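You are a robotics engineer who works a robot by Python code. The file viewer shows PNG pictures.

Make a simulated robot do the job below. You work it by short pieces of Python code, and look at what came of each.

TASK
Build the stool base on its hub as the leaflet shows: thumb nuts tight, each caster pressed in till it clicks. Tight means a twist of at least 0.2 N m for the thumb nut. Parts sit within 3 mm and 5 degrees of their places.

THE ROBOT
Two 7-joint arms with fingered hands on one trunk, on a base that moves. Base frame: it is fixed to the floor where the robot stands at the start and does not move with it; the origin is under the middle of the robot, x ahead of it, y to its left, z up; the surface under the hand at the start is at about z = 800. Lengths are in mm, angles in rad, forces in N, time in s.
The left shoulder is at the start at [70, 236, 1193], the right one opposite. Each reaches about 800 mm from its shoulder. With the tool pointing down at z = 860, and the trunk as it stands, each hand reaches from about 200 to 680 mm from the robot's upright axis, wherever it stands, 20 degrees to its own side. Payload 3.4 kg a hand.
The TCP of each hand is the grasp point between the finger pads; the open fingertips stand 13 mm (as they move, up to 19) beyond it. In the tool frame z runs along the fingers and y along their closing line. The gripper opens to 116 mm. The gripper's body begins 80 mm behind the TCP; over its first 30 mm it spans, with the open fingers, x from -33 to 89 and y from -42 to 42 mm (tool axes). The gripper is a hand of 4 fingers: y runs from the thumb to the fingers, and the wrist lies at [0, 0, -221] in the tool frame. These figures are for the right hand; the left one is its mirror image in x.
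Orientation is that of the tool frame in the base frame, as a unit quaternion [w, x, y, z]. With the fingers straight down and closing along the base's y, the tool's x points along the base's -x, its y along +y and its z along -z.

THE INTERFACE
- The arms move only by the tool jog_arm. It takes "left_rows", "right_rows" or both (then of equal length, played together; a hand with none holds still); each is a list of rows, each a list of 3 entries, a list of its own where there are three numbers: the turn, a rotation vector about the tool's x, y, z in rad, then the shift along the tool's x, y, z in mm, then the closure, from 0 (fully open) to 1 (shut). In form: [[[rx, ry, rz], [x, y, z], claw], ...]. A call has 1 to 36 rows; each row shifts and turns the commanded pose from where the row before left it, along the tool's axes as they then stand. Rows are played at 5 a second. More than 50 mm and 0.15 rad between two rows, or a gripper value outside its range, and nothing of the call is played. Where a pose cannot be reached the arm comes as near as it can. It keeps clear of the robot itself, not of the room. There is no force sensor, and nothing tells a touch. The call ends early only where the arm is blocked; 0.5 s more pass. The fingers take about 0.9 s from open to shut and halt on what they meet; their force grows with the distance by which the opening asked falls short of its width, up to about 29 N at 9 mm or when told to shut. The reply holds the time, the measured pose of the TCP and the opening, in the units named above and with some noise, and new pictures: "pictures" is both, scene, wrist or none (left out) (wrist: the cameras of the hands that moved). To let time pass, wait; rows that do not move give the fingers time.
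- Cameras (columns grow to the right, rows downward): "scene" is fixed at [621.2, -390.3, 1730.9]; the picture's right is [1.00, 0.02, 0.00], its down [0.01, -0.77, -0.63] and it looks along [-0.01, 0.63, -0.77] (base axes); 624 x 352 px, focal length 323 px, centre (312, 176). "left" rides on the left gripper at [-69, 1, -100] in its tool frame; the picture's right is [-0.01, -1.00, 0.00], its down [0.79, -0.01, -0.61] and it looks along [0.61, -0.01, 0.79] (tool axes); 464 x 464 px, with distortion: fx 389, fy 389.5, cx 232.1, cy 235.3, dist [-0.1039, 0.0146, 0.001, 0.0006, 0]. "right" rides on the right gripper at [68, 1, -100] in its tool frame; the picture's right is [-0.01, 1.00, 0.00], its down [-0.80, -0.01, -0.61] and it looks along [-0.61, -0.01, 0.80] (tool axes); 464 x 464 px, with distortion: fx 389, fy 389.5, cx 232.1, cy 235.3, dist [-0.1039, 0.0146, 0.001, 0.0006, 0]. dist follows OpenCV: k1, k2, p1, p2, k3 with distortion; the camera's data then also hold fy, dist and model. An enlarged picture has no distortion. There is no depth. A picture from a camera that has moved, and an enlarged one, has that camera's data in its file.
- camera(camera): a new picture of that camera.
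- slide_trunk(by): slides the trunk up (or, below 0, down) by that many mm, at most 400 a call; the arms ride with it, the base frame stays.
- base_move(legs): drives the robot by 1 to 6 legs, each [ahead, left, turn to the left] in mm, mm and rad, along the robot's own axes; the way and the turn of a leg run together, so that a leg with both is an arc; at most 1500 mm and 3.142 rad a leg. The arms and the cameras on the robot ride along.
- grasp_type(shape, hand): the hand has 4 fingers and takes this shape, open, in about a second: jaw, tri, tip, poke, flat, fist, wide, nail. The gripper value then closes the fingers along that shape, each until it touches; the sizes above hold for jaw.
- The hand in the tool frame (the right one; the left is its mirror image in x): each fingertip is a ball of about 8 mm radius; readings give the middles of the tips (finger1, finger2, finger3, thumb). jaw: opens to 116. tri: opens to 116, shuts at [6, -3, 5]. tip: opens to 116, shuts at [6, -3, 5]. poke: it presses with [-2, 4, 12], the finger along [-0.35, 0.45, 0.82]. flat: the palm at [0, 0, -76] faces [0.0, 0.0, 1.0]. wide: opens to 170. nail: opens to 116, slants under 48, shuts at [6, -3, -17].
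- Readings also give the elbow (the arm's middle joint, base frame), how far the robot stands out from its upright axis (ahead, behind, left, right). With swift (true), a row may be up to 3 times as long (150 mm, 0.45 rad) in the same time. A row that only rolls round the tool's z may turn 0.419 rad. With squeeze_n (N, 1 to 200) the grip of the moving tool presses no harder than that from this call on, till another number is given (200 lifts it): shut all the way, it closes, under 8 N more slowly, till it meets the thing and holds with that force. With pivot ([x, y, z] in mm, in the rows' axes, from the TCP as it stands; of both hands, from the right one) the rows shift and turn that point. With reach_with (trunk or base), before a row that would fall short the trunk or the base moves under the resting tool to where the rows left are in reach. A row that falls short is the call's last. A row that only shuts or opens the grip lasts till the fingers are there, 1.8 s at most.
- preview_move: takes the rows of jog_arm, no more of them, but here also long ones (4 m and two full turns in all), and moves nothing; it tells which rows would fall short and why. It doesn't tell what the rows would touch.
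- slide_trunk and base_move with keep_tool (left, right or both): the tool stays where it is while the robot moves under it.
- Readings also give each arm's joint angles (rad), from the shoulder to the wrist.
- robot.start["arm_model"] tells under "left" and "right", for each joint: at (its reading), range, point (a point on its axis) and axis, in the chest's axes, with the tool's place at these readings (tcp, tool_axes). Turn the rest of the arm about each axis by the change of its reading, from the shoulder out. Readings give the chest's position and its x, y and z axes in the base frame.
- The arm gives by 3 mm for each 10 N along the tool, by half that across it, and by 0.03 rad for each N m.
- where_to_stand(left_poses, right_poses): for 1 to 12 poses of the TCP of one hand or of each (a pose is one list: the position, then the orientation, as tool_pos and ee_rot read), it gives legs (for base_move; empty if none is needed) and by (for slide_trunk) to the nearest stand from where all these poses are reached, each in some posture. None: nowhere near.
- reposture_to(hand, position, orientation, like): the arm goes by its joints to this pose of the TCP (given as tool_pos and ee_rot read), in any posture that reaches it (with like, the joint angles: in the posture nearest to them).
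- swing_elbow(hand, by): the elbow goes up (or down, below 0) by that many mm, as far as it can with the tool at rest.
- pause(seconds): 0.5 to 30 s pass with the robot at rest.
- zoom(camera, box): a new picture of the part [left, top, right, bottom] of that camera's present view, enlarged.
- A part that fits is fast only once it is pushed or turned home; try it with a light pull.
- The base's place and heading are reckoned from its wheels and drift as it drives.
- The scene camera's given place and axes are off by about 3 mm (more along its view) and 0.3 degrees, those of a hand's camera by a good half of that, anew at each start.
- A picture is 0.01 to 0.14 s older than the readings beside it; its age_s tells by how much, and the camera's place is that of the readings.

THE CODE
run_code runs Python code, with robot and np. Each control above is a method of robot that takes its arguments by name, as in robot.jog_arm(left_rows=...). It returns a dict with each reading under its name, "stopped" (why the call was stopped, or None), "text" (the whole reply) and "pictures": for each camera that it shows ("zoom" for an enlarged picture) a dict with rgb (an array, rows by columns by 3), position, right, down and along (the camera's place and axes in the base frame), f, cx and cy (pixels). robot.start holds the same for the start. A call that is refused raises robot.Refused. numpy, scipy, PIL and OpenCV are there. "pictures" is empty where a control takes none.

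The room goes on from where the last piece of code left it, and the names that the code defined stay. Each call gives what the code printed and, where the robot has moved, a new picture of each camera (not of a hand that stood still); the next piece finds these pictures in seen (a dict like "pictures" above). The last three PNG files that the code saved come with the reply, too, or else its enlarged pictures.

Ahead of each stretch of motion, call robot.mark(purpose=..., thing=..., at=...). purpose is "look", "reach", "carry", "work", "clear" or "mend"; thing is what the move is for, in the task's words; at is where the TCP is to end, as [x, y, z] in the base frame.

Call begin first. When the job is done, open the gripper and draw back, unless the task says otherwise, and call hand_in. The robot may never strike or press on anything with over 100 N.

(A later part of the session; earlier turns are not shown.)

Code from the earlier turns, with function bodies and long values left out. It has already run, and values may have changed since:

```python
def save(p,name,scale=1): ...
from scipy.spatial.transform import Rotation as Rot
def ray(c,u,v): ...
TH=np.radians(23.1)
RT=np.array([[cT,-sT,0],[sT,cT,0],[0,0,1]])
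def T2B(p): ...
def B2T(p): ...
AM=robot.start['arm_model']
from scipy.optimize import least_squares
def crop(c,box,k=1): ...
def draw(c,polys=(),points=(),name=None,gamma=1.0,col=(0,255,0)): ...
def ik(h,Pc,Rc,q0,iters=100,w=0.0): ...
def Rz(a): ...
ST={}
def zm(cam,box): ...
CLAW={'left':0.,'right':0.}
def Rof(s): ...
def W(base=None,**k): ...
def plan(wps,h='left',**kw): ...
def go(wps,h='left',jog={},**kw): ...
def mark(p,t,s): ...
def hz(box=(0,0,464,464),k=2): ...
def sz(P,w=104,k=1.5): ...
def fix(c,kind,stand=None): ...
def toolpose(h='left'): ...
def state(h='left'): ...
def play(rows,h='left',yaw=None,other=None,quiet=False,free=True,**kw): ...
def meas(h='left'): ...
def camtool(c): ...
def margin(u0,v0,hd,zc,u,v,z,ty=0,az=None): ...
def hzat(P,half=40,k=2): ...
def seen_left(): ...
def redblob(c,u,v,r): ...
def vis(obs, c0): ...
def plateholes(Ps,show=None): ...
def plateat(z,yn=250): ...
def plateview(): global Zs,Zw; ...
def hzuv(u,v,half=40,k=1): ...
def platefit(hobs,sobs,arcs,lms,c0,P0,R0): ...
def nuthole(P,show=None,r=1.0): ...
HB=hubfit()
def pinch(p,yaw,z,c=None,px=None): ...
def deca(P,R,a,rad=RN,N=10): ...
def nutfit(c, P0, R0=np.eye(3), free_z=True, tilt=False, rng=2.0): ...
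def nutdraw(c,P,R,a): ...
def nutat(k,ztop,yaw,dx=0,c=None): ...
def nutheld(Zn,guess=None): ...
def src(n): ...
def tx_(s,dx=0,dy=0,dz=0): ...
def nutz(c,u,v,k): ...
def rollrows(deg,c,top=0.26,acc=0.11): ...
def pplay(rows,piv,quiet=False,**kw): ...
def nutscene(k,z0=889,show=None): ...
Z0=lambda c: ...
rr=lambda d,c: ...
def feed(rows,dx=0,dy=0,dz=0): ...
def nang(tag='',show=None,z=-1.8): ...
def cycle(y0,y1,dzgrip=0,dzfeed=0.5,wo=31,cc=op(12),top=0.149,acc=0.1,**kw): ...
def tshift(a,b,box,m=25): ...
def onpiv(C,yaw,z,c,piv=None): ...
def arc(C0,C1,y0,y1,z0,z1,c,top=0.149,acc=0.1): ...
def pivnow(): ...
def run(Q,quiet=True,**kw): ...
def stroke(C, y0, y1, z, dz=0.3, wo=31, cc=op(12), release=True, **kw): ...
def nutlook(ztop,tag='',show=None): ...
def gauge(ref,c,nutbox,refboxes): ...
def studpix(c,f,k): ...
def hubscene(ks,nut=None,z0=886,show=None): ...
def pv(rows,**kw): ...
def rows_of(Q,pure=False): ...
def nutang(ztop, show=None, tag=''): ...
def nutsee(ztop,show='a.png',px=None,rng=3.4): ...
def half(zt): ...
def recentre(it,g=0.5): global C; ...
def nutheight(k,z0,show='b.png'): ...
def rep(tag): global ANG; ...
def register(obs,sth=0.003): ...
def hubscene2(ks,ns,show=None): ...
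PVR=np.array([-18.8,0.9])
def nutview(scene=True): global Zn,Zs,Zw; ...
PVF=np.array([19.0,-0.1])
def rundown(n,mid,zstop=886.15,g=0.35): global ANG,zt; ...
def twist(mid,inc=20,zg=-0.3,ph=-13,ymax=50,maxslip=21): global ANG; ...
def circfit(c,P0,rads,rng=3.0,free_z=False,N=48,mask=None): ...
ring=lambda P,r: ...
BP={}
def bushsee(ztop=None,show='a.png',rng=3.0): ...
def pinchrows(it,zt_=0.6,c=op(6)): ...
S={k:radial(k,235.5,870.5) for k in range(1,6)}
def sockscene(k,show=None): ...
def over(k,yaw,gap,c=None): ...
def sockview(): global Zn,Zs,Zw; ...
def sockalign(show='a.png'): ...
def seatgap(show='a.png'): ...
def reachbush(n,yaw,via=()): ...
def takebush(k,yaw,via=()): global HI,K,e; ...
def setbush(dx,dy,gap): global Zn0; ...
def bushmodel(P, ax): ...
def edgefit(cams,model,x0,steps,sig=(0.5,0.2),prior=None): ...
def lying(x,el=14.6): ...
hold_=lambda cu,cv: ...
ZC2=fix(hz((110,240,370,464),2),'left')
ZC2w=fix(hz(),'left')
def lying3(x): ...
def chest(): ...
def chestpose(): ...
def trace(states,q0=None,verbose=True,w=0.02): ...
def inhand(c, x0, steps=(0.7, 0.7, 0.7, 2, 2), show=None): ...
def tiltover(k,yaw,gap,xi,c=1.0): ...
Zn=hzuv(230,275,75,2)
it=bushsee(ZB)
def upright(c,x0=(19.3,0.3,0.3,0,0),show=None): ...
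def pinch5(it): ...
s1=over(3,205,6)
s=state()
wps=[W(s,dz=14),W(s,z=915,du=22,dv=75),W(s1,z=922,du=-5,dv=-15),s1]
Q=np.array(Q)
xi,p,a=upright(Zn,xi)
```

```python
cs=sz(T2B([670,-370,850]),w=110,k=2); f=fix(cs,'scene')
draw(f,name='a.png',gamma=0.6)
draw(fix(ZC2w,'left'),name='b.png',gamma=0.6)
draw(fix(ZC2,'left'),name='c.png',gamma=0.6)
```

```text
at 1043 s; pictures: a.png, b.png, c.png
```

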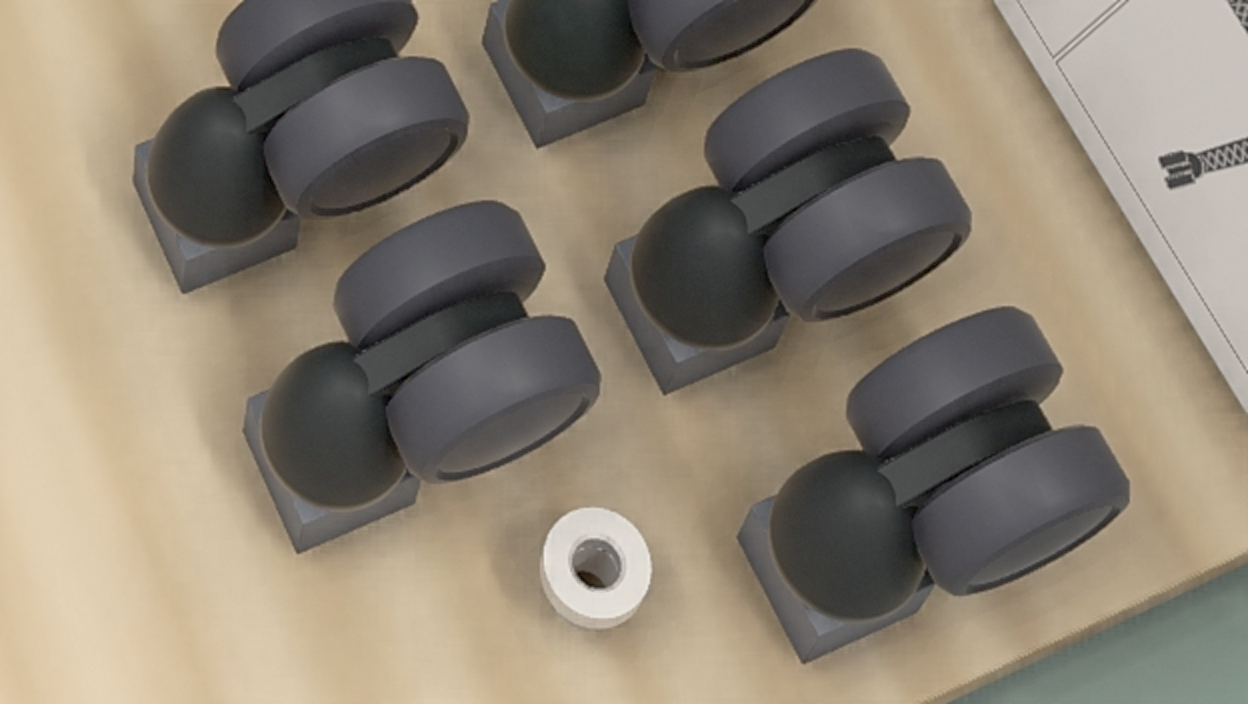

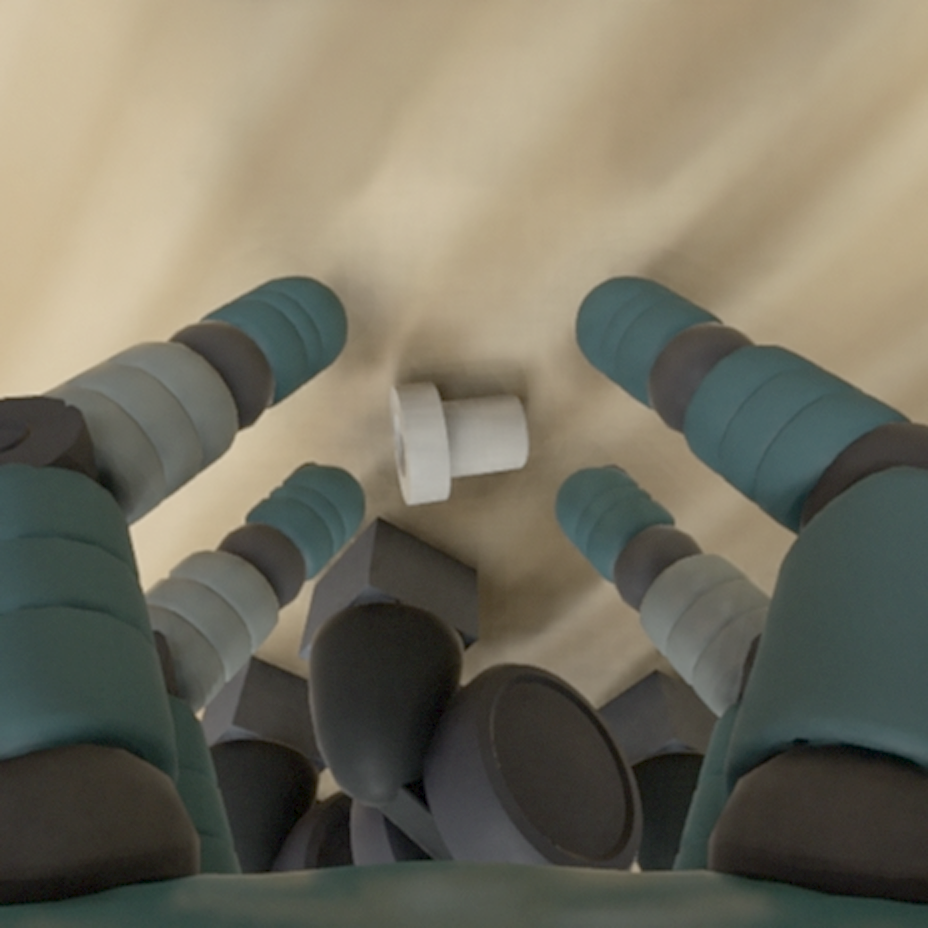

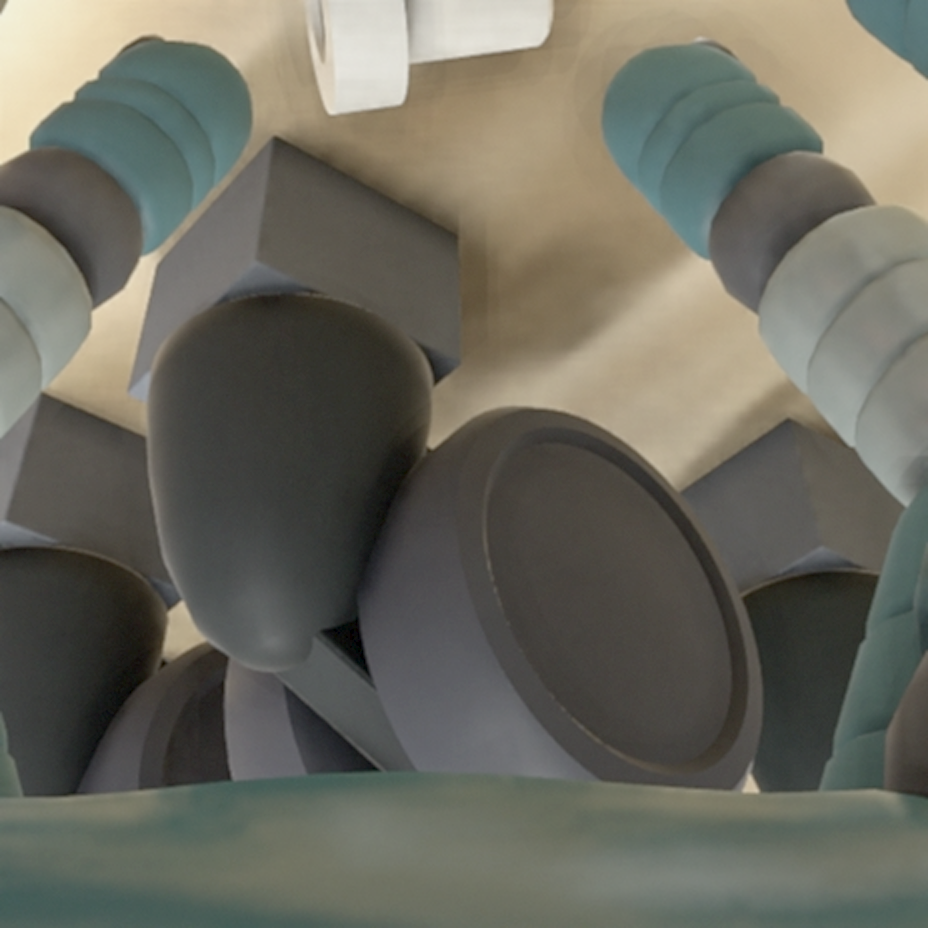

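```python
c=hz(k=2); f=fix(c,'left'); Pt,Rt=camtool(c); save(c,'a.png')
def onx(f,Pt,Rt,u,v,x):
    o,d=ray(f,u,v); o=Rt.T@(o-Pt); d=Rt.T@d; return o+d*(x-o[0])/d[0]
print(ST['left_fingertips'],ST['left_grip_width'])
cs=sz(meas()[0]+[0,0,50],w=70,k=2); save(cs,'b.png'); HS=cs; HC=c
def dome_r(z): return np.interp(z,[840,843,850,860,868,873,876,877],[16,17.5,17,14.5,11.5,8,4,0])
def castmodel(C,az=0,dz=0,AX=31,ZA=870,RW=25,HW=24.3):
    R=Rz(np.radians(az)); t=np.linspace(0,2*np.pi,41); out=[]
    T=lambda P:np.array([T2B(np.r_[C[:2],dz]+R@p) for p in P])
    for y,r in ((HW,RW-2.5),(HW-2.5,RW),(7,RW)):
        for sg in (1,-1): out.append(T(np.c_[AX+r*np.cos(t),sg*y+0*t,ZA+r*np.sin(t)]))
    for z in (843,860,868,873): out.append(T(np.c_[dome_r(z)*np.cos(t),dome_r(z)*np.sin(t),z+0*t]))
    return out
CS=np.array([(599.7,-290),(599.8,-358),(699.8,-290),(699.9,-358),(700,-426)])
draw(fix(ZC2,'left'),polys=castmodel(CS[0]+[-2,2]),name='c.png',gamma=0.6)
```

```text
[[-19.1, 23.6, 5.0], [19.0, 24.5, 3.4], [19.2, -24.7, 4.1], [-19.9, -24.2, 4.7]] 31.8
at 1043 s; pictures: a.png, b.png, c.png
```

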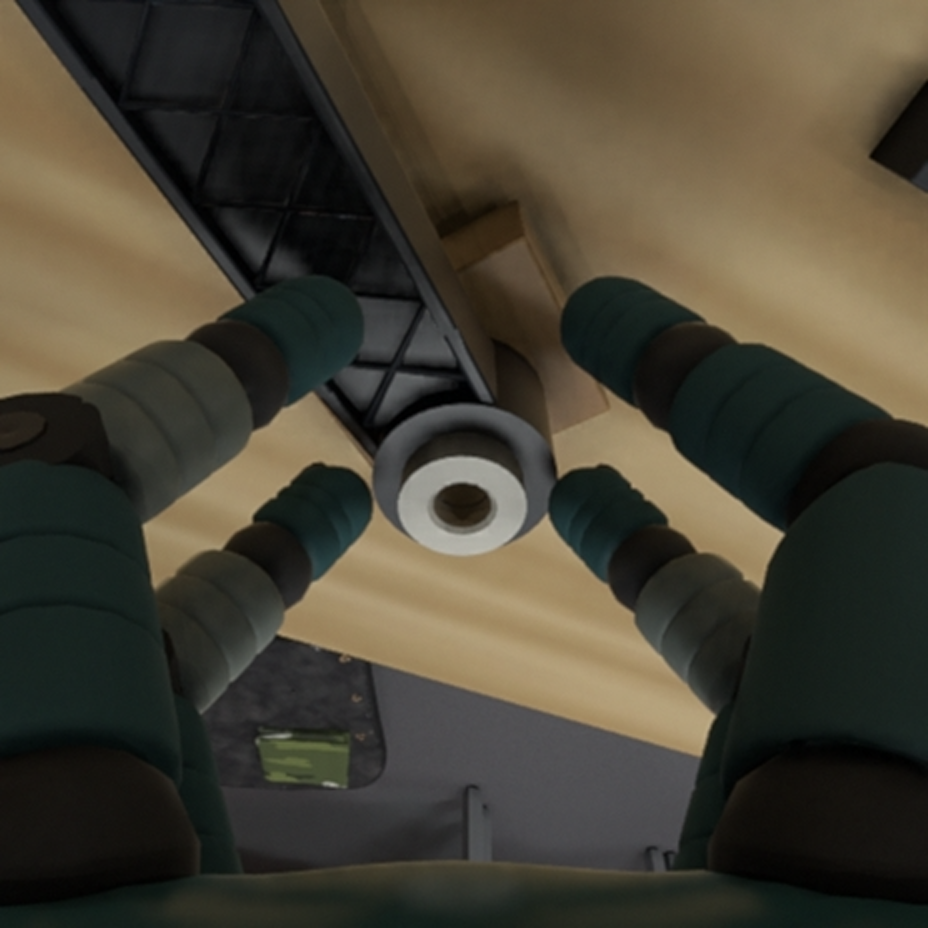

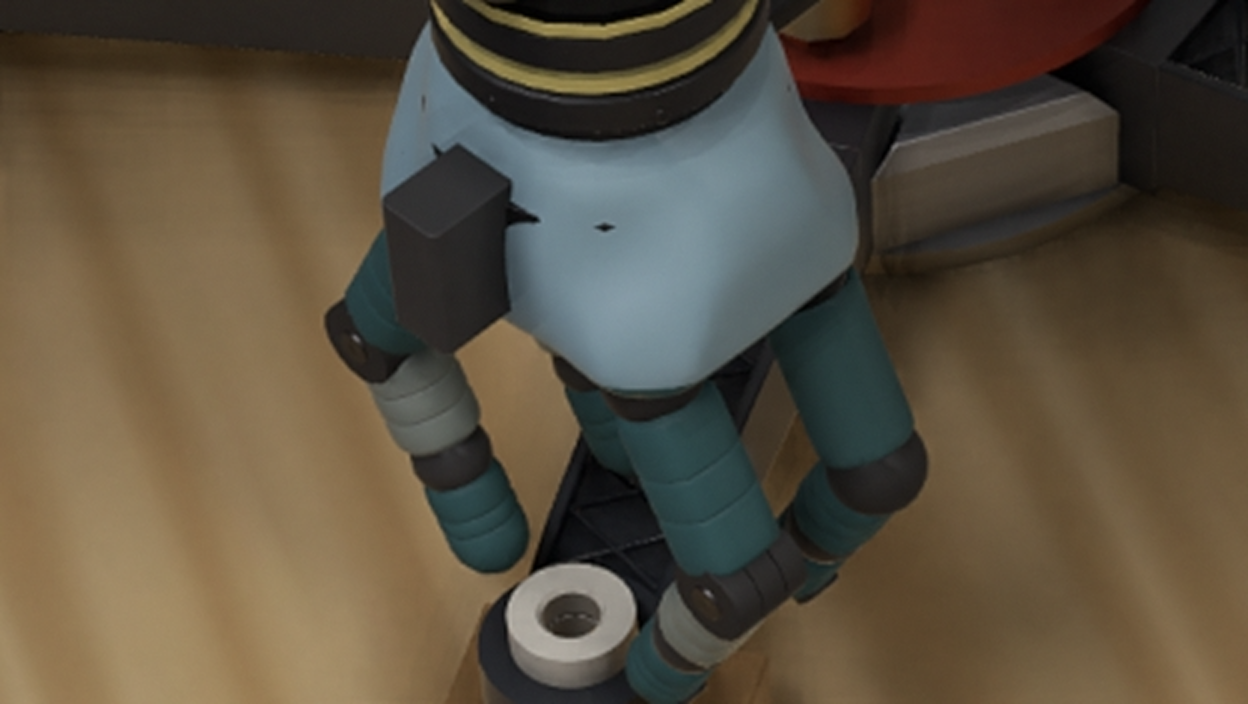

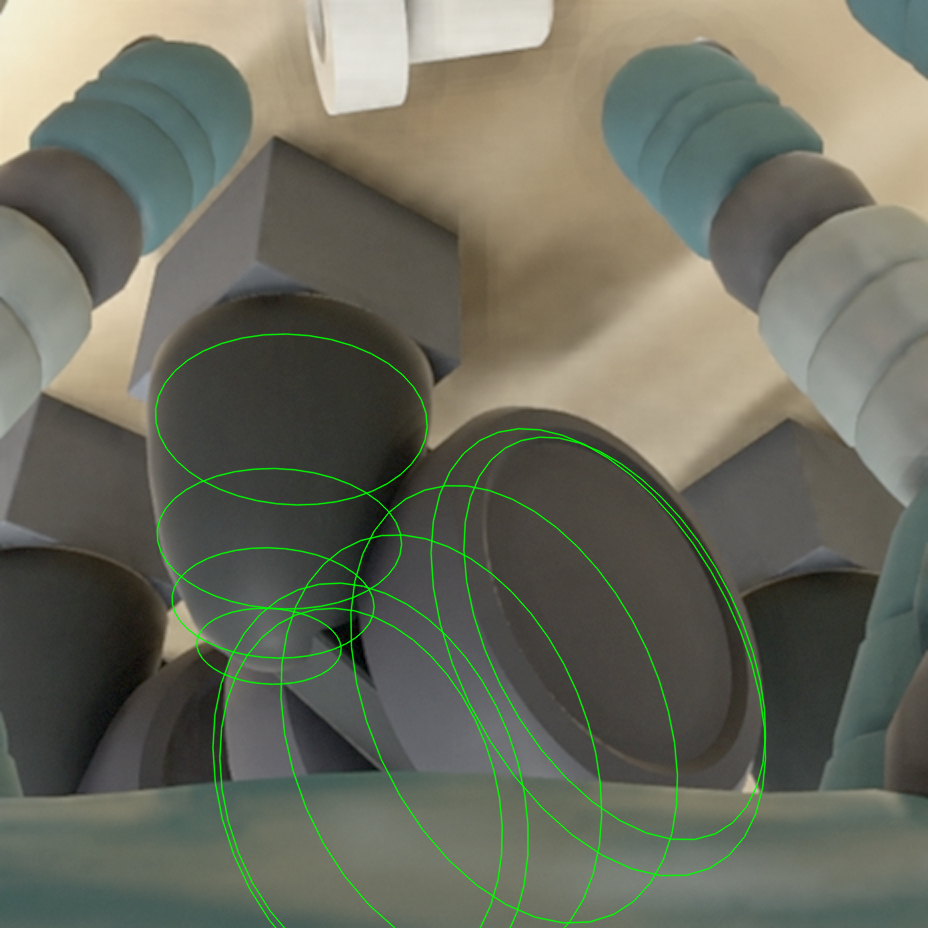

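```python
f=fix(HC,'left'); Pt,Rt=camtool(HC)
for n,(u,v,x) in dict(tipL=(322,316,-19),j1L=(232,375,-19),capL=(20,432,-30),tipR=(603,318,-19),j1R=(690,378,-19),knR=(885,490,-19),ftipL=(338,498,19),fj1L=(265,567,19),fj1R=(655,567,19),baseL=(60,850,-19)).items(): print(n,onx(f,Pt,Rt,u,v,x).round(1))
# near wheel from ZC2
fz=fix(ZC2,'left')
ringpts=np.array([(487,500),(500,460),(545,441),(600,458),(660,510),(712,585),(744,670),(744,725),(715,765),(670,770),(610,745),(550,690),(505,610),(489,550)])
outer=np.array([(520,406),(575,415),(640,465),(700,530),(742,610),(760,690),(757,750)])
inner=np.array([(458,500),(470,440),(465,580),(490,650),(530,712),(590,772)])
cs=sz(T2B([615,-290,870]),w=42,k=2); fs=fix(cs,'scene'); CSC=cs
draw(fs,polys=castmodel(CS[0]),name='a.png',gamma=0.6)
draw(fs,name='b.png',gamma=0.5)
for v_ in (-288+22,-288+24,-288+26):
    for nm,pp in (('ring',ringpts),('inner',inner),('outer',outer)):
        Ps_=[]
        for u,v in pp:
            o,d=ray(fz,u,v); o=B2T(o); d=B2T(d); vv=v_-(0 if nm=='ring' else 0 if nm=='inner' else 2.5); Ps_.append((o+d*(vv-o[1])/d[1])[[0,2]])
        Ps_=np.array(Ps_); 
        r_=least_squares(lambda x:np.linalg.norm(Ps_-x[:2],axis=1)-x[2],[630,868,22]); print(v_,nm,r_.x.round(1),np.abs(r_.fun).max().round(2))
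```

```text
tipL [-19.   22.8   8.5]
j1L [-19.   32.4 -10.9]
capL [-30.   42.9 -41.7]
tipR [-19.  -23.    8.7]
j1R [-19.  -32.4 -10.6]
knR [-19.  -48.4 -35.8]
ftipL [19.  23.9  8.2]
fj1L [ 19.   33.8 -10.8]
fj1R [ 19.  -34.  -10.1]
baseL [-19.   27.2 -76.2]
-266 ring [631.2 865.2  19.5] 1.3
-266 inner [631.1 864.2  24.2] 0.36
-266 outer [631.8 864.1  25.3] 0.82
-264 ring [629.1 866.9  19.2] 1.27
-264 inner [629.1 865.9  23.7] 0.35
-264 outer [629.8 865.7  24.8] 0.8
-262 ring [627.1 868.6  18.8] 1.24
-262 inner [627.  867.6  23.2] 0.34
-262 outer [627.8 867.4  24.3] 0.79
at 1043 s; pictures: a.png, b.png
```

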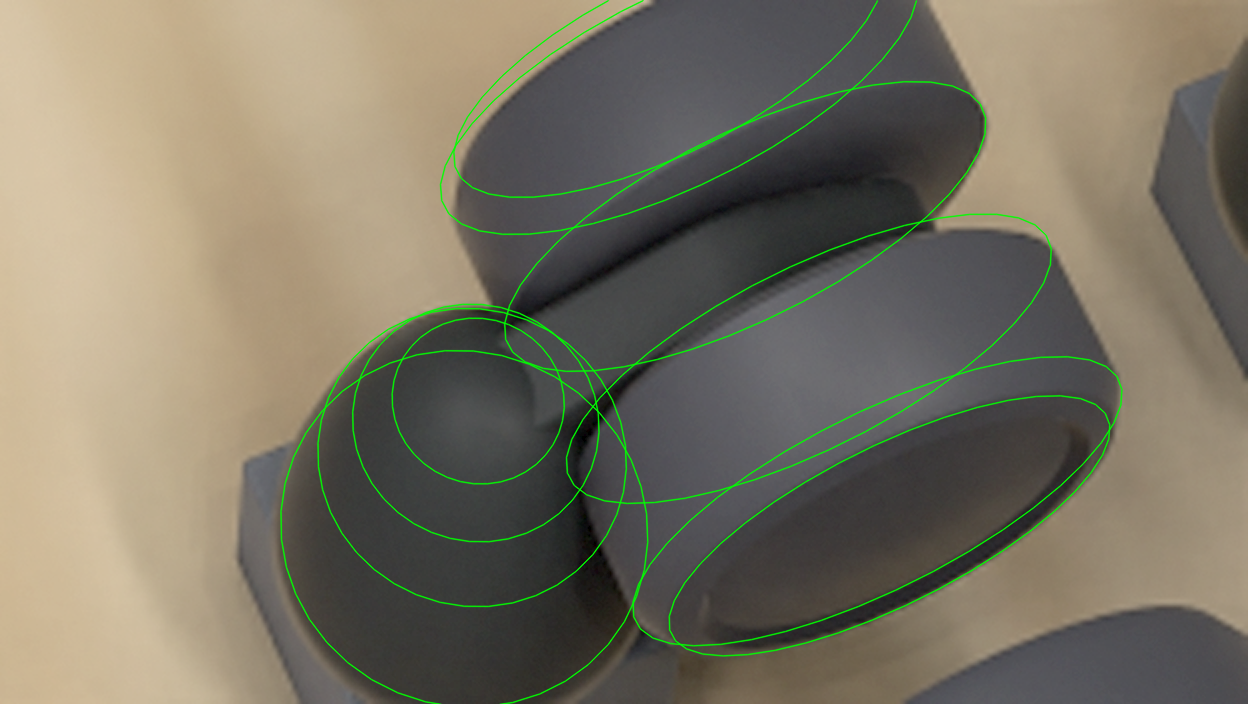

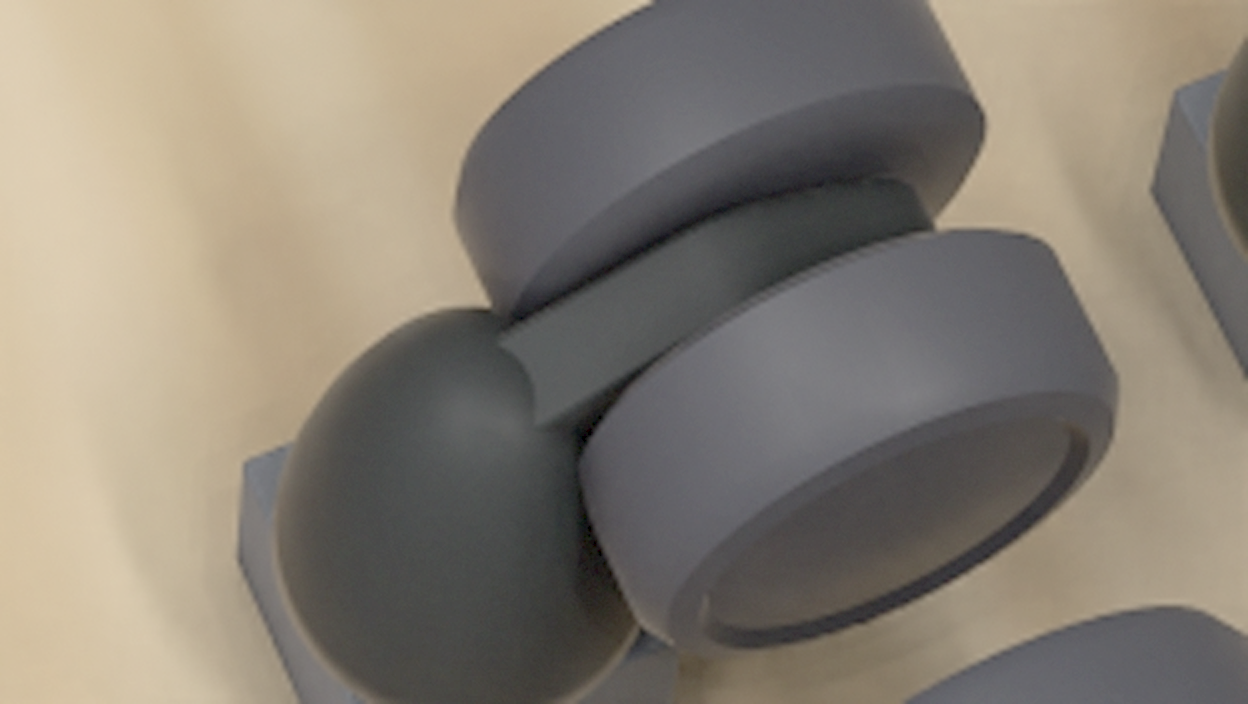

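```python
def handpts(w):
    out=[]
    for x in (-19,19):
        for sg in (1,-1):
            ch=[(w/2+8,5,8.),(w/2+17,-11,8.5),(w/2+31,-37,11.5),(28,-76,13.)]
            out.append((x,sg*(w/2+7),11,4.))
            for a,b in zip(ch[:-1],ch[1:]):
                for t in np.linspace(0,1,5):
                    y,z,r=np.array(a)+(np.array(b)-np.array(a))*t; out.append((x,sg*y,z,r))
    return np.array(out)
_dz=np.array([839,843,850,860,868,873,876,877.]); _dr=np.array([17,17.8,17.3,14.8,11.5,8,4,0])
_zz=np.linspace(839,877,40); _prof=np.c_[np.interp(_zz,_dz,_dr),_zz]
def sd_box(q,h): d=np.abs(q)-h; return np.linalg.norm(np.maximum(d,0),axis=1)+np.minimum(d.max(1),0)
def sd_caster(P,C,az=0,dz=0,holder=True):
    q=(P-np.r_[C[:2],dz])@Rz(np.radians(az)); r=np.hypot(q[:,0],q[:,1])
    dd=np.linalg.norm(np.c_[r,q[:,2]][:,None]-_prof[None],axis=2).min(1)*np.where((r<np.interp(q[:,2],_dz,_dr,left=0,right=0)),-1,1)
    dw=sd_box(np.c_[np.hypot(q[:,0]-31.3,q[:,2]-866),q[:,1]],np.array([24.8,24.3]))
    d=np.minimum(dd,dw)
    if holder: d=np.minimum(d,sd_box(q-[0,0,827.4],np.array([15.8,15.8,12.2])))
    return d
def clear(s,w,cs=CS):
    H=handpts(w); P=s[:3]+H[:,:3]@(RT.T@Rof(s)).T
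    return min((sd_caster(P,C)-H[:,3]).min() for C in cs)
B5=B2T(BP['b5']); print(B5)
for nm,pv in (('front',PVF),('rear',PVR)):
    print(nm,[(yw,round(clear(onpiv(B5[:2],yw,841.3,0,piv=pv),32),1)) for yw in range(0,360,10) if clear(onpiv(B5[:2],yw,841.3,0,piv=pv),32)>-3])
```

```text
[ 643.6  -408.77  841.  ]
front [(90, np.float64(-0.1)), (290, np.float64(-0.8))]
rear [(110, np.float64(-0.6)), (270, np.float64(-0.4))]
at 1043 s; pictures: none, as the robot has not moved
```

```python
def pinchpose(Cm,yaw,ty,pv,c=0,tx=0):
    s=np.array([0,0,0,yaw,tx,ty,c],float); s[:3]=np.array(Cm)-B2T(Rof(s)@np.array([pv[0],pv[1],4.3])); return s
CM5=np.array([B5[0],B5[1],837.])
for nm,pv,sg in (('front',(19.3,0.3),-1),('rear',(-19,0.9),1)):
    for ty in (-15,10,15,20,25,30,40,50):
        L=[(round(float(clear(pinchpose(CM5,yw,sg*ty,pv),33)),1),yw) for yw in range(0,360,5)]
        print(nm,sg*ty,sorted(L)[::-1][:6])
```

```text
front 15 [(2.8, 60), (0.2, 65), (-0.9, 55), (-2.3, 70), (-2.9, 290), (-4.8, 95)]
front -10 [(1.3, 90), (0.7, 85), (-1.8, 290), (-1.9, 80), (-2.5, 95), (-4.2, 75)]
front -15 [(2.1, 85), (0.8, 90), (-0.5, 80), (-2.4, 95), (-3.3, 290), (-3.4, 75)]
front -20 [(0.8, 90), (-0.7, 85), (-2.1, 95), (-3.5, 80), (-4.2, 100), (-4.7, 290)]
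front -25 [(-0.4, 90), (-1.2, 95), (-2.8, 100), (-3.2, 85), (-3.9, 105), (-5.0, 110)]
front -30 [(-0.3, 95), (-1.1, 100), (-2.2, 105), (-2.5, 90), (-3.1, 110), (-4.2, 115)]
front -40 [(-0.4, 110), (-1.5, 100), (-1.6, 105), (-3.2, 95), (-3.3, 115), (-5.9, 90)]
front -50 [(-5.1, 105), (-7.2, 100), (-9.0, 110), (-9.2, 265), (-9.5, 95), (-10.4, 270)]
rear -15 [(2.1, 240), (-0.7, 245), (-1.0, 235), (-1.9, 110), (-3.3, 250), (-4.8, 230)]
rear 10 [(0.4, 270), (0.1, 265), (-2.5, 260), (-2.5, 110), (-3.2, 105), (-3.6, 275)]
rear 15 [(1.5, 265), (-0.1, 270), (-1.4, 260), (-3.5, 275), (-3.7, 110), (-4.4, 255)]
rear 20 [(-0.2, 270), (-1.7, 265), (-3.1, 275), (-4.6, 260), (-4.9, 110), (-5.2, 280)]
rear 25 [(-1.5, 270), (-2.2, 275), (-3.8, 280), (-4.3, 265), (-4.8, 285), (-6.0, 290)]
rear 30 [(-1.3, 275), (-2.1, 280), (-3.2, 285), (-3.7, 270), (-4.1, 290), (-5.1, 295)]
rear 40 [(-1.6, 290), (-2.5, 280), (-2.8, 295), (-2.8, 285), (-4.3, 275), (-5.9, 300)]
rear 50 [(-6.0, 285), (-7.7, 280), (-8.5, 290), (-9.1, 85), (-9.4, 90), (-9.7, 275)]
at 1043 s; pictures: none, as the robot has not moved
```

```python
def clear2(s,w,cs=CS):
    H=handpts(w); P=s[:3]+H[:,:3]@(RT.T@Rof(s)).T
    D=np.array([(sd_caster(P,C)-H[:,3]) for C in cs]); i,j=np.unravel_index(D.argmin(),D.shape)
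    return round(float(D.min()),1),int(i),H[j,:3].round().tolist(),round(float((P[:,2]-H[:,3]).min()-815.3),1)
res=[]
for yw in list(range(45,116,5))+list(range(275,305,5)):
    for ty in range(-30,16,5):
        for tx in (-6,-3,0,3,6):
            res.append((clear2(pinchpose(CM5,yw,ty,(19.3,0.3),tx=tx),31,CS[[1,3,4]]),yw,ty,tx))
res.sort(key=lambda r:-r[0][0])
for r in res[:14]: print(r)
print()
for r in [r for r in res if r[3]==0][:8]: print(r)
```

```text
((6.6, 2, [-19.0, 40.0, -24.0], 9.0), 90, -15, -6)
((6.5, 2, [-19.0, 40.0, -24.0], 8.8), 90, -10, -6)
((5.8, 2, [19.0, 40.0, -24.0], 8.7), 90, -5, -6)
((5.1, 2, [19.0, 40.0, -24.0], 8.8), 85, -10, -6)
((4.7, 2, [19.0, 40.0, -24.0], -1.0), 65, 15, -6)
((4.4, 2, [-19.0, 36.0, -18.0], 9.2), 95, -20, -6)
((4.3, 2, [-19.0, 40.0, -24.0], 10.0), 90, -10, -3)
((4.3, 2, [19.0, 40.0, -24.0], 8.7), 90, 0, -6)
((4.1, 2, [-19.0, 40.0, -24.0], 10.1), 90, -15, -3)
((4.0, 2, [19.0, 40.0, -24.0], 9.9), 90, -5, -3)
((3.9, 2, [19.0, 40.0, -24.0], 8.7), 85, -5, -6)
((3.7, 2, [19.0, 40.0, -24.0], 2.1), 65, 10, -6)
((3.6, 2, [-19.0, 40.0, -24.0], 9.0), 95, -15, -6)
((3.6, 0, [19.0, -37.0, -56.0], 9.7), 100, -30, -6)

((3.1, 0, [19.0, -43.0, -30.0], 1.3), 60, 15, 0)
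((2.3, 0, [19.0, -42.0, -47.0], 11.3), 85, -15, 0)
((2.3, 2, [19.0, 40.0, -24.0], 11.1), 90, -5, 0)
((1.8, 2, [-19.0, 43.0, -30.0], 11.2), 90, -10, 0)
((1.5, 2, [-19.0, 43.0, -30.0], 11.5), 90, -20, 0)
((1.4, 2, [-19.0, 43.0, -30.0], 11.3), 90, -15, 0)
((1.3, 2, [19.0, 40.0, -24.0], 11.2), 85, -10, 0)
((1.0, 2, [19.0, 40.0, -24.0], 1.3), 65, 15, 0)
at 1043 s; pictures: none, as the robot has not moved
```

```python
print({k:ST[k] for k in ST if 'stand' in k or 'out' in k})
LEG={k:np.degrees(np.arctan2(S[k][1]-HB[1],S[k][0]-HB[0])) for k in S}; print(LEG)
def evalst(u0,v0,hd,zc,poses):
    Rb=Rz(TH+np.radians(hd)); o=T2B([u0,v0,zc]); rg=np.array(AM['left']['range']); out=[]
    for nm,s in poses:
        best=(-9,None,None)
        for q0 in ([1.2,0.6,-1.5,1.2,-1.7,1.4,0],[1.1,2.0,-1.6,1.9,-1.5,1.3,0]):
            yn=np.degrees(np.arctan2(s[1]-v0,s[0]-u0-200))+240
            s0=np.array(s,float); R0=Rof(s0)
            roll=np.radians(yn-s0[3]); 
            q,e,pts=ik('left',Rb.T@(T2B(s0[:3])-o),Rb.T@R0@Rz(-roll),q0,w=0.03,iters=80)
            m=np.minimum(q[:6]-rg[:6,0],rg[:6,1]-q[:6]).min()
            if e<3 and m>best[0]: q=q.copy(); q[6]-=roll; best=(m,q,B2T(o+Rb@pts[3]))
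        print('  ',nm,'margin %.2f'%best[0],None if best[1] is None else (best[1].round(2),best[2].round()))
def axle(k,z,sg=1): a=np.radians(LEG[k]); return [S[k][0]+31.3*np.cos(a),S[k][1]+31.3*np.sin(a),z,LEG[k]+180-90*sg,0,0,0]
poses=[('b5',pinchpose(CM5,90,-12,(19.3,0.3),tx=-5)),('S4b',[530,360,900,250,0,0,0]),('c426',[731,-426,878,90,0,0,0]),('c358',[631,-358,878,90,0,0,0]),('S2',axle(2,945)),('S3',axle(3,945)),('S3low',axle(3,915)),('S4',axle(4,945)),('S4low',axle(4,915))]
for st in ((121,-77,-60,1194),(140,-110,-60,1194),(135,-130,-50,1194)):
    print(st); evalst(*st,poses)
cl=zm('scene',[355,190,475,305]); save(cl,'a.png',2)
```

```text
{'stands out': [392.0, 263.0, 576.0, 544.0], "left joints allow a turn about the tool's z of": [3.491, -2.269], "right joints allow a turn about the tool's z of": [0.175, -5.585]}
{1: np.float64(18.25577136220297), 2: np.float64(-53.978220573815726), 3: np.float64(-125.90816287944763), 4: np.float64(162.16942248719224), 5: np.float64(90.39984556080054)}
(121, -77, -60, 1194)
   b5 margin 0.85 (array([ 1.22,  0.87, -1.49,  1.46, -1.88,  1.16, -1.48]), array([ 616.,  -84., 1130.]))
   S4b margin 0.47 (array([-0.55,  1.9 , -2.1 ,  1.71,  1.33,  1.08, -2.28]), array([ 599.,   96., 1258.]))
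   c426 margin 0.61 (array([ 1.39,  0.59, -1.57,  0.71, -1.59,  1.4 , -1.97]), array([ 588., -162., 1153.]))
   c358 margin 0.61 (array([ 1.34,  0.99, -1.56,  1.58, -1.7 ,  1.39, -1.49]), array([ 627.,  -59., 1156.]))
   S2 margin 0.63 (array([ 0.45,  1.7 , -0.85,  0.83, -1.22,  1.37, -3.9 ]), array([ 600.,  109., 1216.]))
   S3 margin -9.00 None
   S3low margin -9.00 None
   S4 margin -9.00 None
   S4low margin -9.00 None
(140, -110, -60, 1194)
   b5 margin 0.85 (array([ 1.19,  0.99, -1.49,  1.66, -1.93,  1.16, -1.38]), array([ 642.,  -85., 1133.]))
   S4b margin -9.00 None
   c426 margin 0.62 (array([ 1.39,  0.8 , -1.58,  1.08, -1.61,  1.39, -1.81]), array([ 633., -143., 1156.]))
   c358 margin 0.60 (array([ 1.27,  1.11, -1.5 ,  1.77, -1.74,  1.41, -1.42]), array([ 648.,  -59., 1153.]))
   S2 margin 0.72 (array([ 0.44,  1.85, -1.08,  0.94, -0.97,  1.25, -3.96]), array([ 605.,   92., 1246.]))
   S3 margin -9.00 None
   S3low margin -9.00 None
   S4 margin -9.00 None
   S4low margin -9.00 None
(135, -130, -50, 1194)
   b5 margin 0.83 (array([ 1.24,  0.76, -1.53,  1.51, -1.91,  1.18, -1.47]), array([ 619.,  -83., 1126.]))
   S4b margin 0.52 (array([-0.4 ,  2.04, -2.02,  1.65,  1.08,  0.92, -2.18]), array([ 570.,  112., 1294.]))
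   c426 margin 0.62 (array([ 1.41,  0.49, -1.62,  0.82, -1.59,  1.39, -1.93]), array([ 599., -157., 1154.]))
   c358 margin 0.62 (array([ 1.39,  0.87, -1.63,  1.64, -1.7 ,  1.39, -1.48]), array([ 629.,  -59., 1158.]))
   S2 margin 0.49 (array([ 1.07,  1.49, -1.11,  0.8 , -1.57,  1.52, -3.91]), array([ 596.,  105., 1183.]))
   S3 margin -9.00 None
   S3low margin -9.00 None
   S4 margin 0.42 (array([-0.55,  2.  , -2.14,  1.67,  1.22,  1.15, -2.3 ]), array([ 578.,  109., 1281.]))
   S4low margin 0.46 (array([-0.52,  1.95, -2.1 ,  1.66,  1.24,  1.08, -2.31]), array([ 576.,  118., 1270.]))
at 1043 s; pictures: a.png
```

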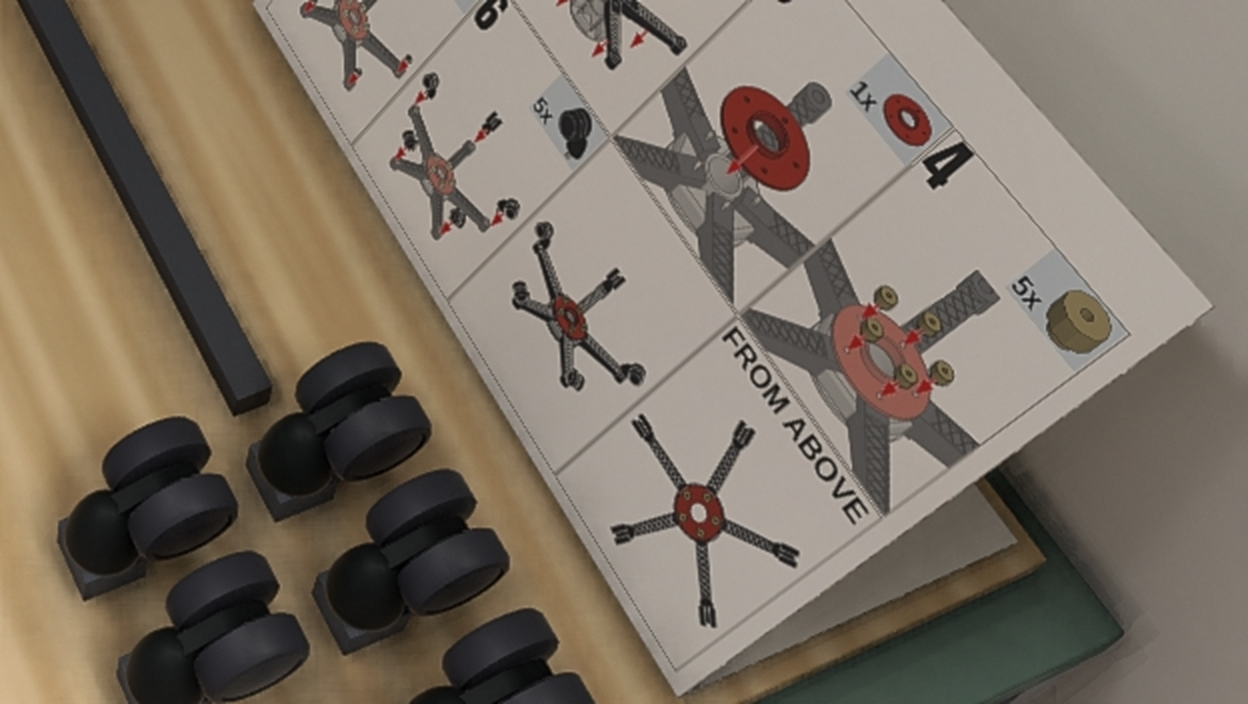

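```python
def ikf(Pc,Rc,q0,w=0.03,iters=60):
    r7=list(AM['left']['range'][6]); AM['left']['range'][6]=[-50,50]
    try: return ik('left',Pc,Rc,q0,iters=iters,w=w)
    finally: AM['left']['range'][6]=r7
def tracest(st,legs,q0=(1.3,0.7,-1.5,1.3,-1.7,1.4,0),n=5):
    u0,v0,hd,zc=st; Rb=Rz(TH+np.radians(hd)); o=T2B([u0,v0,zc]); rg=np.array(AM['left']['range']); q=np.array(q0); sp=None
    for nm,s in legs:
        s=np.array(s,float); mm=9; ee=0
        seq=[s] if sp is None else [sp+(s-sp)*t for t in np.linspace(0,1,n+1)[1:]]
        if sp is None:
            seq=[W(s,yaw=y) for y in np.linspace(180,s[3],4)]
        for s_ in seq:
            q,e,pts=ikf(Rb.T@(T2B(s_[:3])-o),Rb.T@Rof(s_),q); mm=min(mm,np.minimum(q[:6]-rg[:6,0],rg[:6,1]-q[:6]).min()); ee=max(ee,e)
        sp=s; print('  %-7s'%nm,'yaw %4.0f'%s[3],'margin %.2f err %.0f'%(mm,ee),q.round(2),B2T(o+Rb@pts[3]).round())
for st in ((121,-77,-60,1194),(110,-90,-50,1194),(140,-110,-60,1194),(135,-130,-50,1194),(150,-160,-45,1194)):
    print(st,'shoulder',(np.array(st[:2])+Rz(np.radians(st[2]))[:2,:2]@[70,236]).round())
    tracest(st,[('c426',[731,-426,878,270,0,0,0]),('via',[690,-100,960,290,0,0,0]),('S3',W(axle(3,945),yaw=324)),('S3low',W(axle(3,915),yaw=324)),('S4',W(axle(4,945),yaw=252)),('S4low',W(axle(4,915),yaw=252)),('via',[700,100,960,230,0,0,0]),('S2',W(axle(2,945),yaw=216))])
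```

```text
(121, -77, -60, 1194) shoulder [360. -20.]
  c426    yaw  270 margin 0.61 err 0 [ 1.4   0.59 -1.58  0.71 -1.58  1.39  1.17] [ 588. -162. 1153.]
  via     yaw  290 margin 0.43 err 0 [ 0.66  2.03 -0.95  2.08 -1.35  1.2   1.52] [ 553.  152. 1285.]
  S3      yaw  324 margin 0.00 err 126 [ 0.87  2.57 -1.5   2.47 -1.29  0.9   1.52] [ 426.  209. 1334.]
  S3low   yaw  324 margin 0.00 err 115 [ 0.42  2.57 -1.48  2.44 -1.13  0.46  1.48] [ 464.  142. 1391.]
  S4      yaw  252 margin 0.00 err 71 [-0.7   1.82 -2.19  1.73  1.41  1.31 -2.37] [ 600.  103. 1240.]
  S4low   yaw  252 margin 0.38 err 0 [-0.66  1.79 -2.15  1.72  1.44  1.24 -2.37] [ 598.  110. 1233.]
  via     yaw  230 margin 0.00 err 78 [ 1.17  2.44 -1.53  1.99 -1.37  1.25 -0.13] [ 440.  233. 1270.]
  S2      yaw  216 margin 0.25 err 0 [ 0.28  1.72 -0.75  0.83 -1.14  1.35 -0.77] [ 601.  107. 1222.]
(110, -90, -50, 1194) shoulder [336.   8.]
  c426    yaw  270 margin 0.07 err 24 [ 1.4   0.1  -1.55  0.1  -1.59  1.41  0.89] [ 507. -199. 1150.]
  via     yaw  290 margin 0.00 err 959 [  1.42  -0.4   -1.63   0.03  -1.68   1.41 -38.41] [ 383. -259. 1157.]
  S3      yaw  324 margin 0.00 err 1414 [  1.71  -0.4   -2.06   0.03  -2.15   1.22 -50.  ] [ 388. -260. 1216.]
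  S3low   yaw  324 margin 0.00 err 1367 [  2.97  -0.4   -1.43   0.03  -1.59   2.01 -50.  ] [ 255. -106. 1432.]
  S4      yaw  252 margin 0.00 err 1490 [  2.97  -0.4   -1.5    0.03  -1.62   2.01 -50.  ] [ 256. -107. 1432.]
  S4low   yaw  252 margin 0.00 err 1372 [  2.97  -0.4   -1.11   0.03  -1.22   2.01 -50.  ] [ 251.  -97. 1435.]
  via     yaw  230 margin 0.00 err 1354 [  2.09  -0.4   -1.88   0.03  -1.96   1.23 -50.  ] [ 369. -240. 1307.]
  S2      yaw  216 margin 0.00 err 1161 [  1.57  -0.4   -1.42   0.03  -1.43   1.   -50.  ] [ 385. -261. 1200.]
(140, -110, -60, 1194) shoulder [379. -53.]
  c426    yaw  270 margin 0.62 err 0 [ 1.39  0.8  -1.58  1.08 -1.61  1.39  1.33] [ 633. -143. 1156.]
  via     yaw  290 margin 0.33 err 0 [ 0.85  2.14 -1.15  2.18 -1.38  1.2   1.48] [ 544.  146. 1287.]
  S3      yaw  324 margin 0.00 err 166 [ 0.16  2.57 -1.49  2.5  -0.55  0.39  0.87] [ 509.   64. 1406.]
  S3low   yaw  324 margin 0.00 err 145 [ 0.    2.57 -1.52  2.44 -0.25  0.18  0.61] [ 526.   35. 1409.]
  S4      yaw  252 margin 0.04 err 1 [-0.79  1.64 -2.22  1.6   1.52  1.44 -2.38] [ 607.   99. 1205.]
  S4low   yaw  252 margin 0.35 err 0 [-0.75  1.62 -2.18  1.58  1.54  1.36 -2.38] [ 604.  103. 1199.]
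  via     yaw  230 margin 0.01 err 1 [ 1.13  2.55 -1.57  2.01 -1.34  1.21 -0.23] [ 433.  203. 1284.]
  S2      yaw  216 margin 0.15 err 0 [ 0.4   1.85 -1.07  0.95 -0.95  1.24 -0.83] [ 606.   90. 1249.]
(135, -130, -50, 1194) shoulder [361. -32.]
  c426    yaw  270 margin 0.62 err 0 [ 1.42  0.49 -1.62  0.82 -1.58  1.39  1.21] [ 599. -157. 1155.]
  via     yaw  290 margin 0.42 err 0 [ 0.55  1.91 -0.77  2.09 -1.4   1.27  1.5 ] [ 547.  155. 1268.]
  S3      yaw  324 margin 0.00 err 57 [ 1.12  2.57 -1.49  2.44 -1.42  1.11  1.6 ] [ 367.  227. 1290.]
  S3low   yaw  324 margin 0.00 err 80 [ 0.77  2.53 -1.49  2.41 -1.37  0.77  1.6 ] [ 402.  195. 1345.]
  S4      yaw  252 margin 0.00 err 79 [-0.55  1.99 -2.14  1.67  1.22  1.15 -2.3 ] [ 578.  109. 1280.]
  S4low   yaw  252 margin 0.44 err 0 [-0.53  1.95 -2.1   1.66  1.25  1.09 -2.31] [ 577.  118. 1269.]
  via     yaw  230 margin 0.02 err 1 [ 1.04  2.31 -1.42  1.97 -1.33  1.21 -0.18] [ 437.  217. 1282.]
  S2      yaw  216 margin 0.37 err 0 [ 0.89  1.48 -0.89  0.8  -1.62  1.53 -0.77] [ 596.  105. 1179.]
(150, -160, -45, 1194) shoulder [366. -43.]
  c426    yaw  270 margin 0.62 err 0 [ 1.43  0.47 -1.65  0.94 -1.59  1.38  1.26] [ 613. -151. 1157.]
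  via     yaw  290 margin 0.39 err 0 [ 0.52  1.87 -0.71  2.12 -1.43  1.3   1.49] [ 543.  155. 1260.]
  S3      yaw  324 margin 0.07 err 66 [ 1.17  2.5  -1.49  2.43 -1.44  1.16  1.57] [ 365.  221. 1275.]
  S3low   yaw  324 margin 0.00 err 43 [ 0.87  2.52 -1.57  2.41 -1.47  0.88  1.58] [ 381.  198. 1328.]
  S4      yaw  252 margin 0.00 err 80 [-0.49  2.05 -2.11  1.63  1.12  1.1  -2.27] [ 568.  112. 1294.]
  S4low   yaw  252 margin 0.47 err 0 [-0.47  2.   -2.07  1.61  1.15  1.03 -2.28] [ 567.  121. 1282.]
  via     yaw  230 margin 0.01 err 1 [ 1.02  2.27 -1.38  1.98 -1.34  1.22 -0.21] [ 433.  210. 1280.]
  S2      yaw  216 margin 0.41 err 0 [ 1.05  1.43 -1.03  0.84 -1.64  1.54 -0.77] [ 596.  104. 1177.]
at 1043 s; pictures: none, as the robot has not moved
```

```python
def equiv(st,s):
    # the pose that, from the present stand, is to the chest as s is from the stand st
    u0,v0,hd,zc=st; Rb=Rz(TH+np.radians(hd)); o=T2B([u0,v0,zc]); on,Rn=chestpose()
    return on+Rn@(Rb.T@(T2B(s[:3])-o)), Rn@Rb.T@Rof(s)
def preview_at(st,legs,nper=3):
    P0,R0=toolpose(); rows=[]; names=[]; sp=None
    for nm,s in legs:
        s=np.array(s,float)
        seq=[s] if sp is None else [sp+(s-sp)*t for t in np.linspace(0,1,max(1,int(np.ceil(abs(s[3]-sp[3])/100)))+1)[1:]]
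        for s_ in seq:
            P,R=equiv(st,s_); rows.append([[float(x) for x in Rot.from_matrix(R0.T@R).as_rotvec()],[float(x) for x in R0.T@(P-P0)],0.5]); names.append(nm); P0,R0=P,R
        sp=s
    t=robot.preview_move(left_rows=rows)['text']; return names,t.split('\nleft fingertips')[0]
print(B2T(chestpose()[0]), [ (k,robot.start[k]) for k in robot.start if 'trunk' in k or 'lift' in k])
for st in ((121,-77,-60,1194),(121,-77,-60,1280),(135,-130,-50,1194),(135,-130,-50,1260),(150,-160,-45,1194),(150,-190,-35,1194)):
    print(st,'shoulder',(np.array(st[:2])+Rz(np.radians(st[2]))[:2,:2]@[70,236]).round())
    c0=('c',[631,-358,930,270,0,0,0])
    print('   ',preview_at(st,[c0,('via',[640,-100,960,290,0,0,0]),('S3',W(axle(3,945),yaw=324)),('S3low',W(axle(3,915),yaw=324)),('S3',W(axle(3,955),yaw=324)),('via',[640,-100,960,290,0,0,0]),c0]))
    print('   ',preview_at(st,[c0,('via',[700,-50,960,270,0,0,0]),('via2',[650,230,960,260,0,0,0]),('S4',W(axle(4,945),yaw=252)),('S4low',W(axle(4,915),yaw=252)),('S4',W(axle(4,955),yaw=252)),('via2',[650,230,960,260,0,0,0]),('via',[700,-50,960,270,0,0,0]),c0]))
```

```text
[ 171.35  221.48 1193.3 ] [('trunk travel left (down, up)', [-700.0, 240.0])]
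(121, -77, -60, 1194) shoulder [360. -20.]
    (['c', 'via', 'S3', 'S3low', 'S3', 'via', 'c'], 'every row is in reach')
    (['c', 'via', 'via2', 'S4', 'S4low', 'S4', 'via2', 'via', 'c'], 'every row is in reach')
(121, -77, -60, 1280) shoulder [360. -20.]
    (['c', 'via', 'S3', 'S3low', 'S3', 'via', 'c'], 'every row is in reach')
    (['c', 'via', 'via2', 'S4', 'S4low', 'S4', 'via2', 'via', 'c'], 'every row is in reach')
(135, -130, -50, 1194) shoulder [361. -32.]
    (['c', 'via', 'S3', 'S3low', 'S3', 'via', 'c'], 'every row is in reach')
    (['c', 'via', 'via2', 'S4', 'S4low', 'S4', 'via2', 'via', 'c'], 'every row is in reach')
(135, -130, -50, 1260) shoulder [361. -32.]
    (['c', 'via', 'S3', 'S3low', 'S3', 'via', 'c'], 'every row is in reach')
    (['c', 'via', 'via2', 'S4', 'S4low', 'S4', 'via2', 'via', 'c'], 'every row is in reach')
(150, -160, -45, 1194) shoulder [366. -43.]
    (['c', 'via', 'S3', 'S3low', 'S3', 'via', 'c'], 'every row is in reach')
    (['c', 'via', 'via2', 'S4', 'S4low', 'S4', 'via2', 'via', 'c'], 'every row is in reach')
(150, -190, -35, 1194) shoulder [343. -37.]
    (['c', 'via', 'S3', 'S3low', 'S3', 'via', 'c'], 'every row is in reach')
    (['c', 'via', 'via2', 'S4', 'S4low', 'S4', 'via2', 'via', 'c'], 'left hand would fall short: row 9 (row 9: joint 1, 2 at its end (1 is at the shoulder); short by 24.0 mm and 0.0 rad; another posture of the arm reaches the last pose; with reach_with the robot looks for a place from which the rows are in reach)')
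at 1043 s; pictures: scene
```

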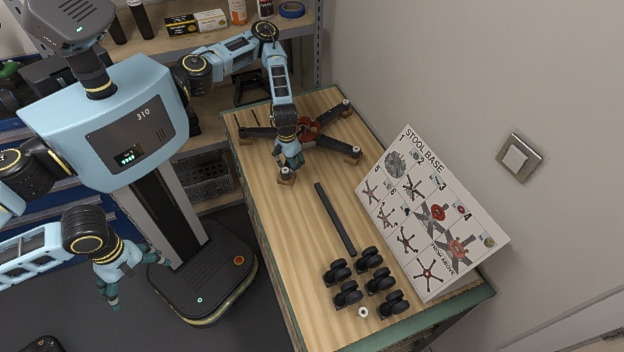

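```python
cb=crop(zm('scene',[100,190,340,325]),(0,0,624,352),2); f=fix(cb,'scene')
x,y,th=ST['robot x, y, heading']; print(B2T([x,y,0]),np.degrees(th-TH))
def foot(u0,v0,hd,z,a=290,b=263,w=250,r=110):
    pts=[]
    for cx,cy,a0 in ((a-r,w-r,0),(-b+r,w-r,90),(-b+r,-w+r,180),(a-r,-w+r,270)):
        for t in np.radians(np.linspace(a0,a0+90,8)): pts.append([cx+r*np.cos(t),cy+r*np.sin(t),0])
    pts.append(pts[0]); return np.array([T2B(np.array([u0,v0,z])+Rz(np.radians(hd))@p) for p in pts])
draw(f,polys=[foot(169,224,-59.8,150,a=263,w=240),np.array([T2B([460,v_,0]) for v_ in (-400,600)])],name='a.png',gamma=0.6)
cb2=crop(zm('scene',[0,170,320,350]),(0,0,624,352),2)
draw(fix(cb2,'scene'),polys=[foot(130,-210,-35,0,a=263,w=240)],name='b.png',gamma=0.6)
```

```text
[169.24 223.96   0.  ] -59.82659466788577
at 1043 s; pictures: a.png, b.png
```

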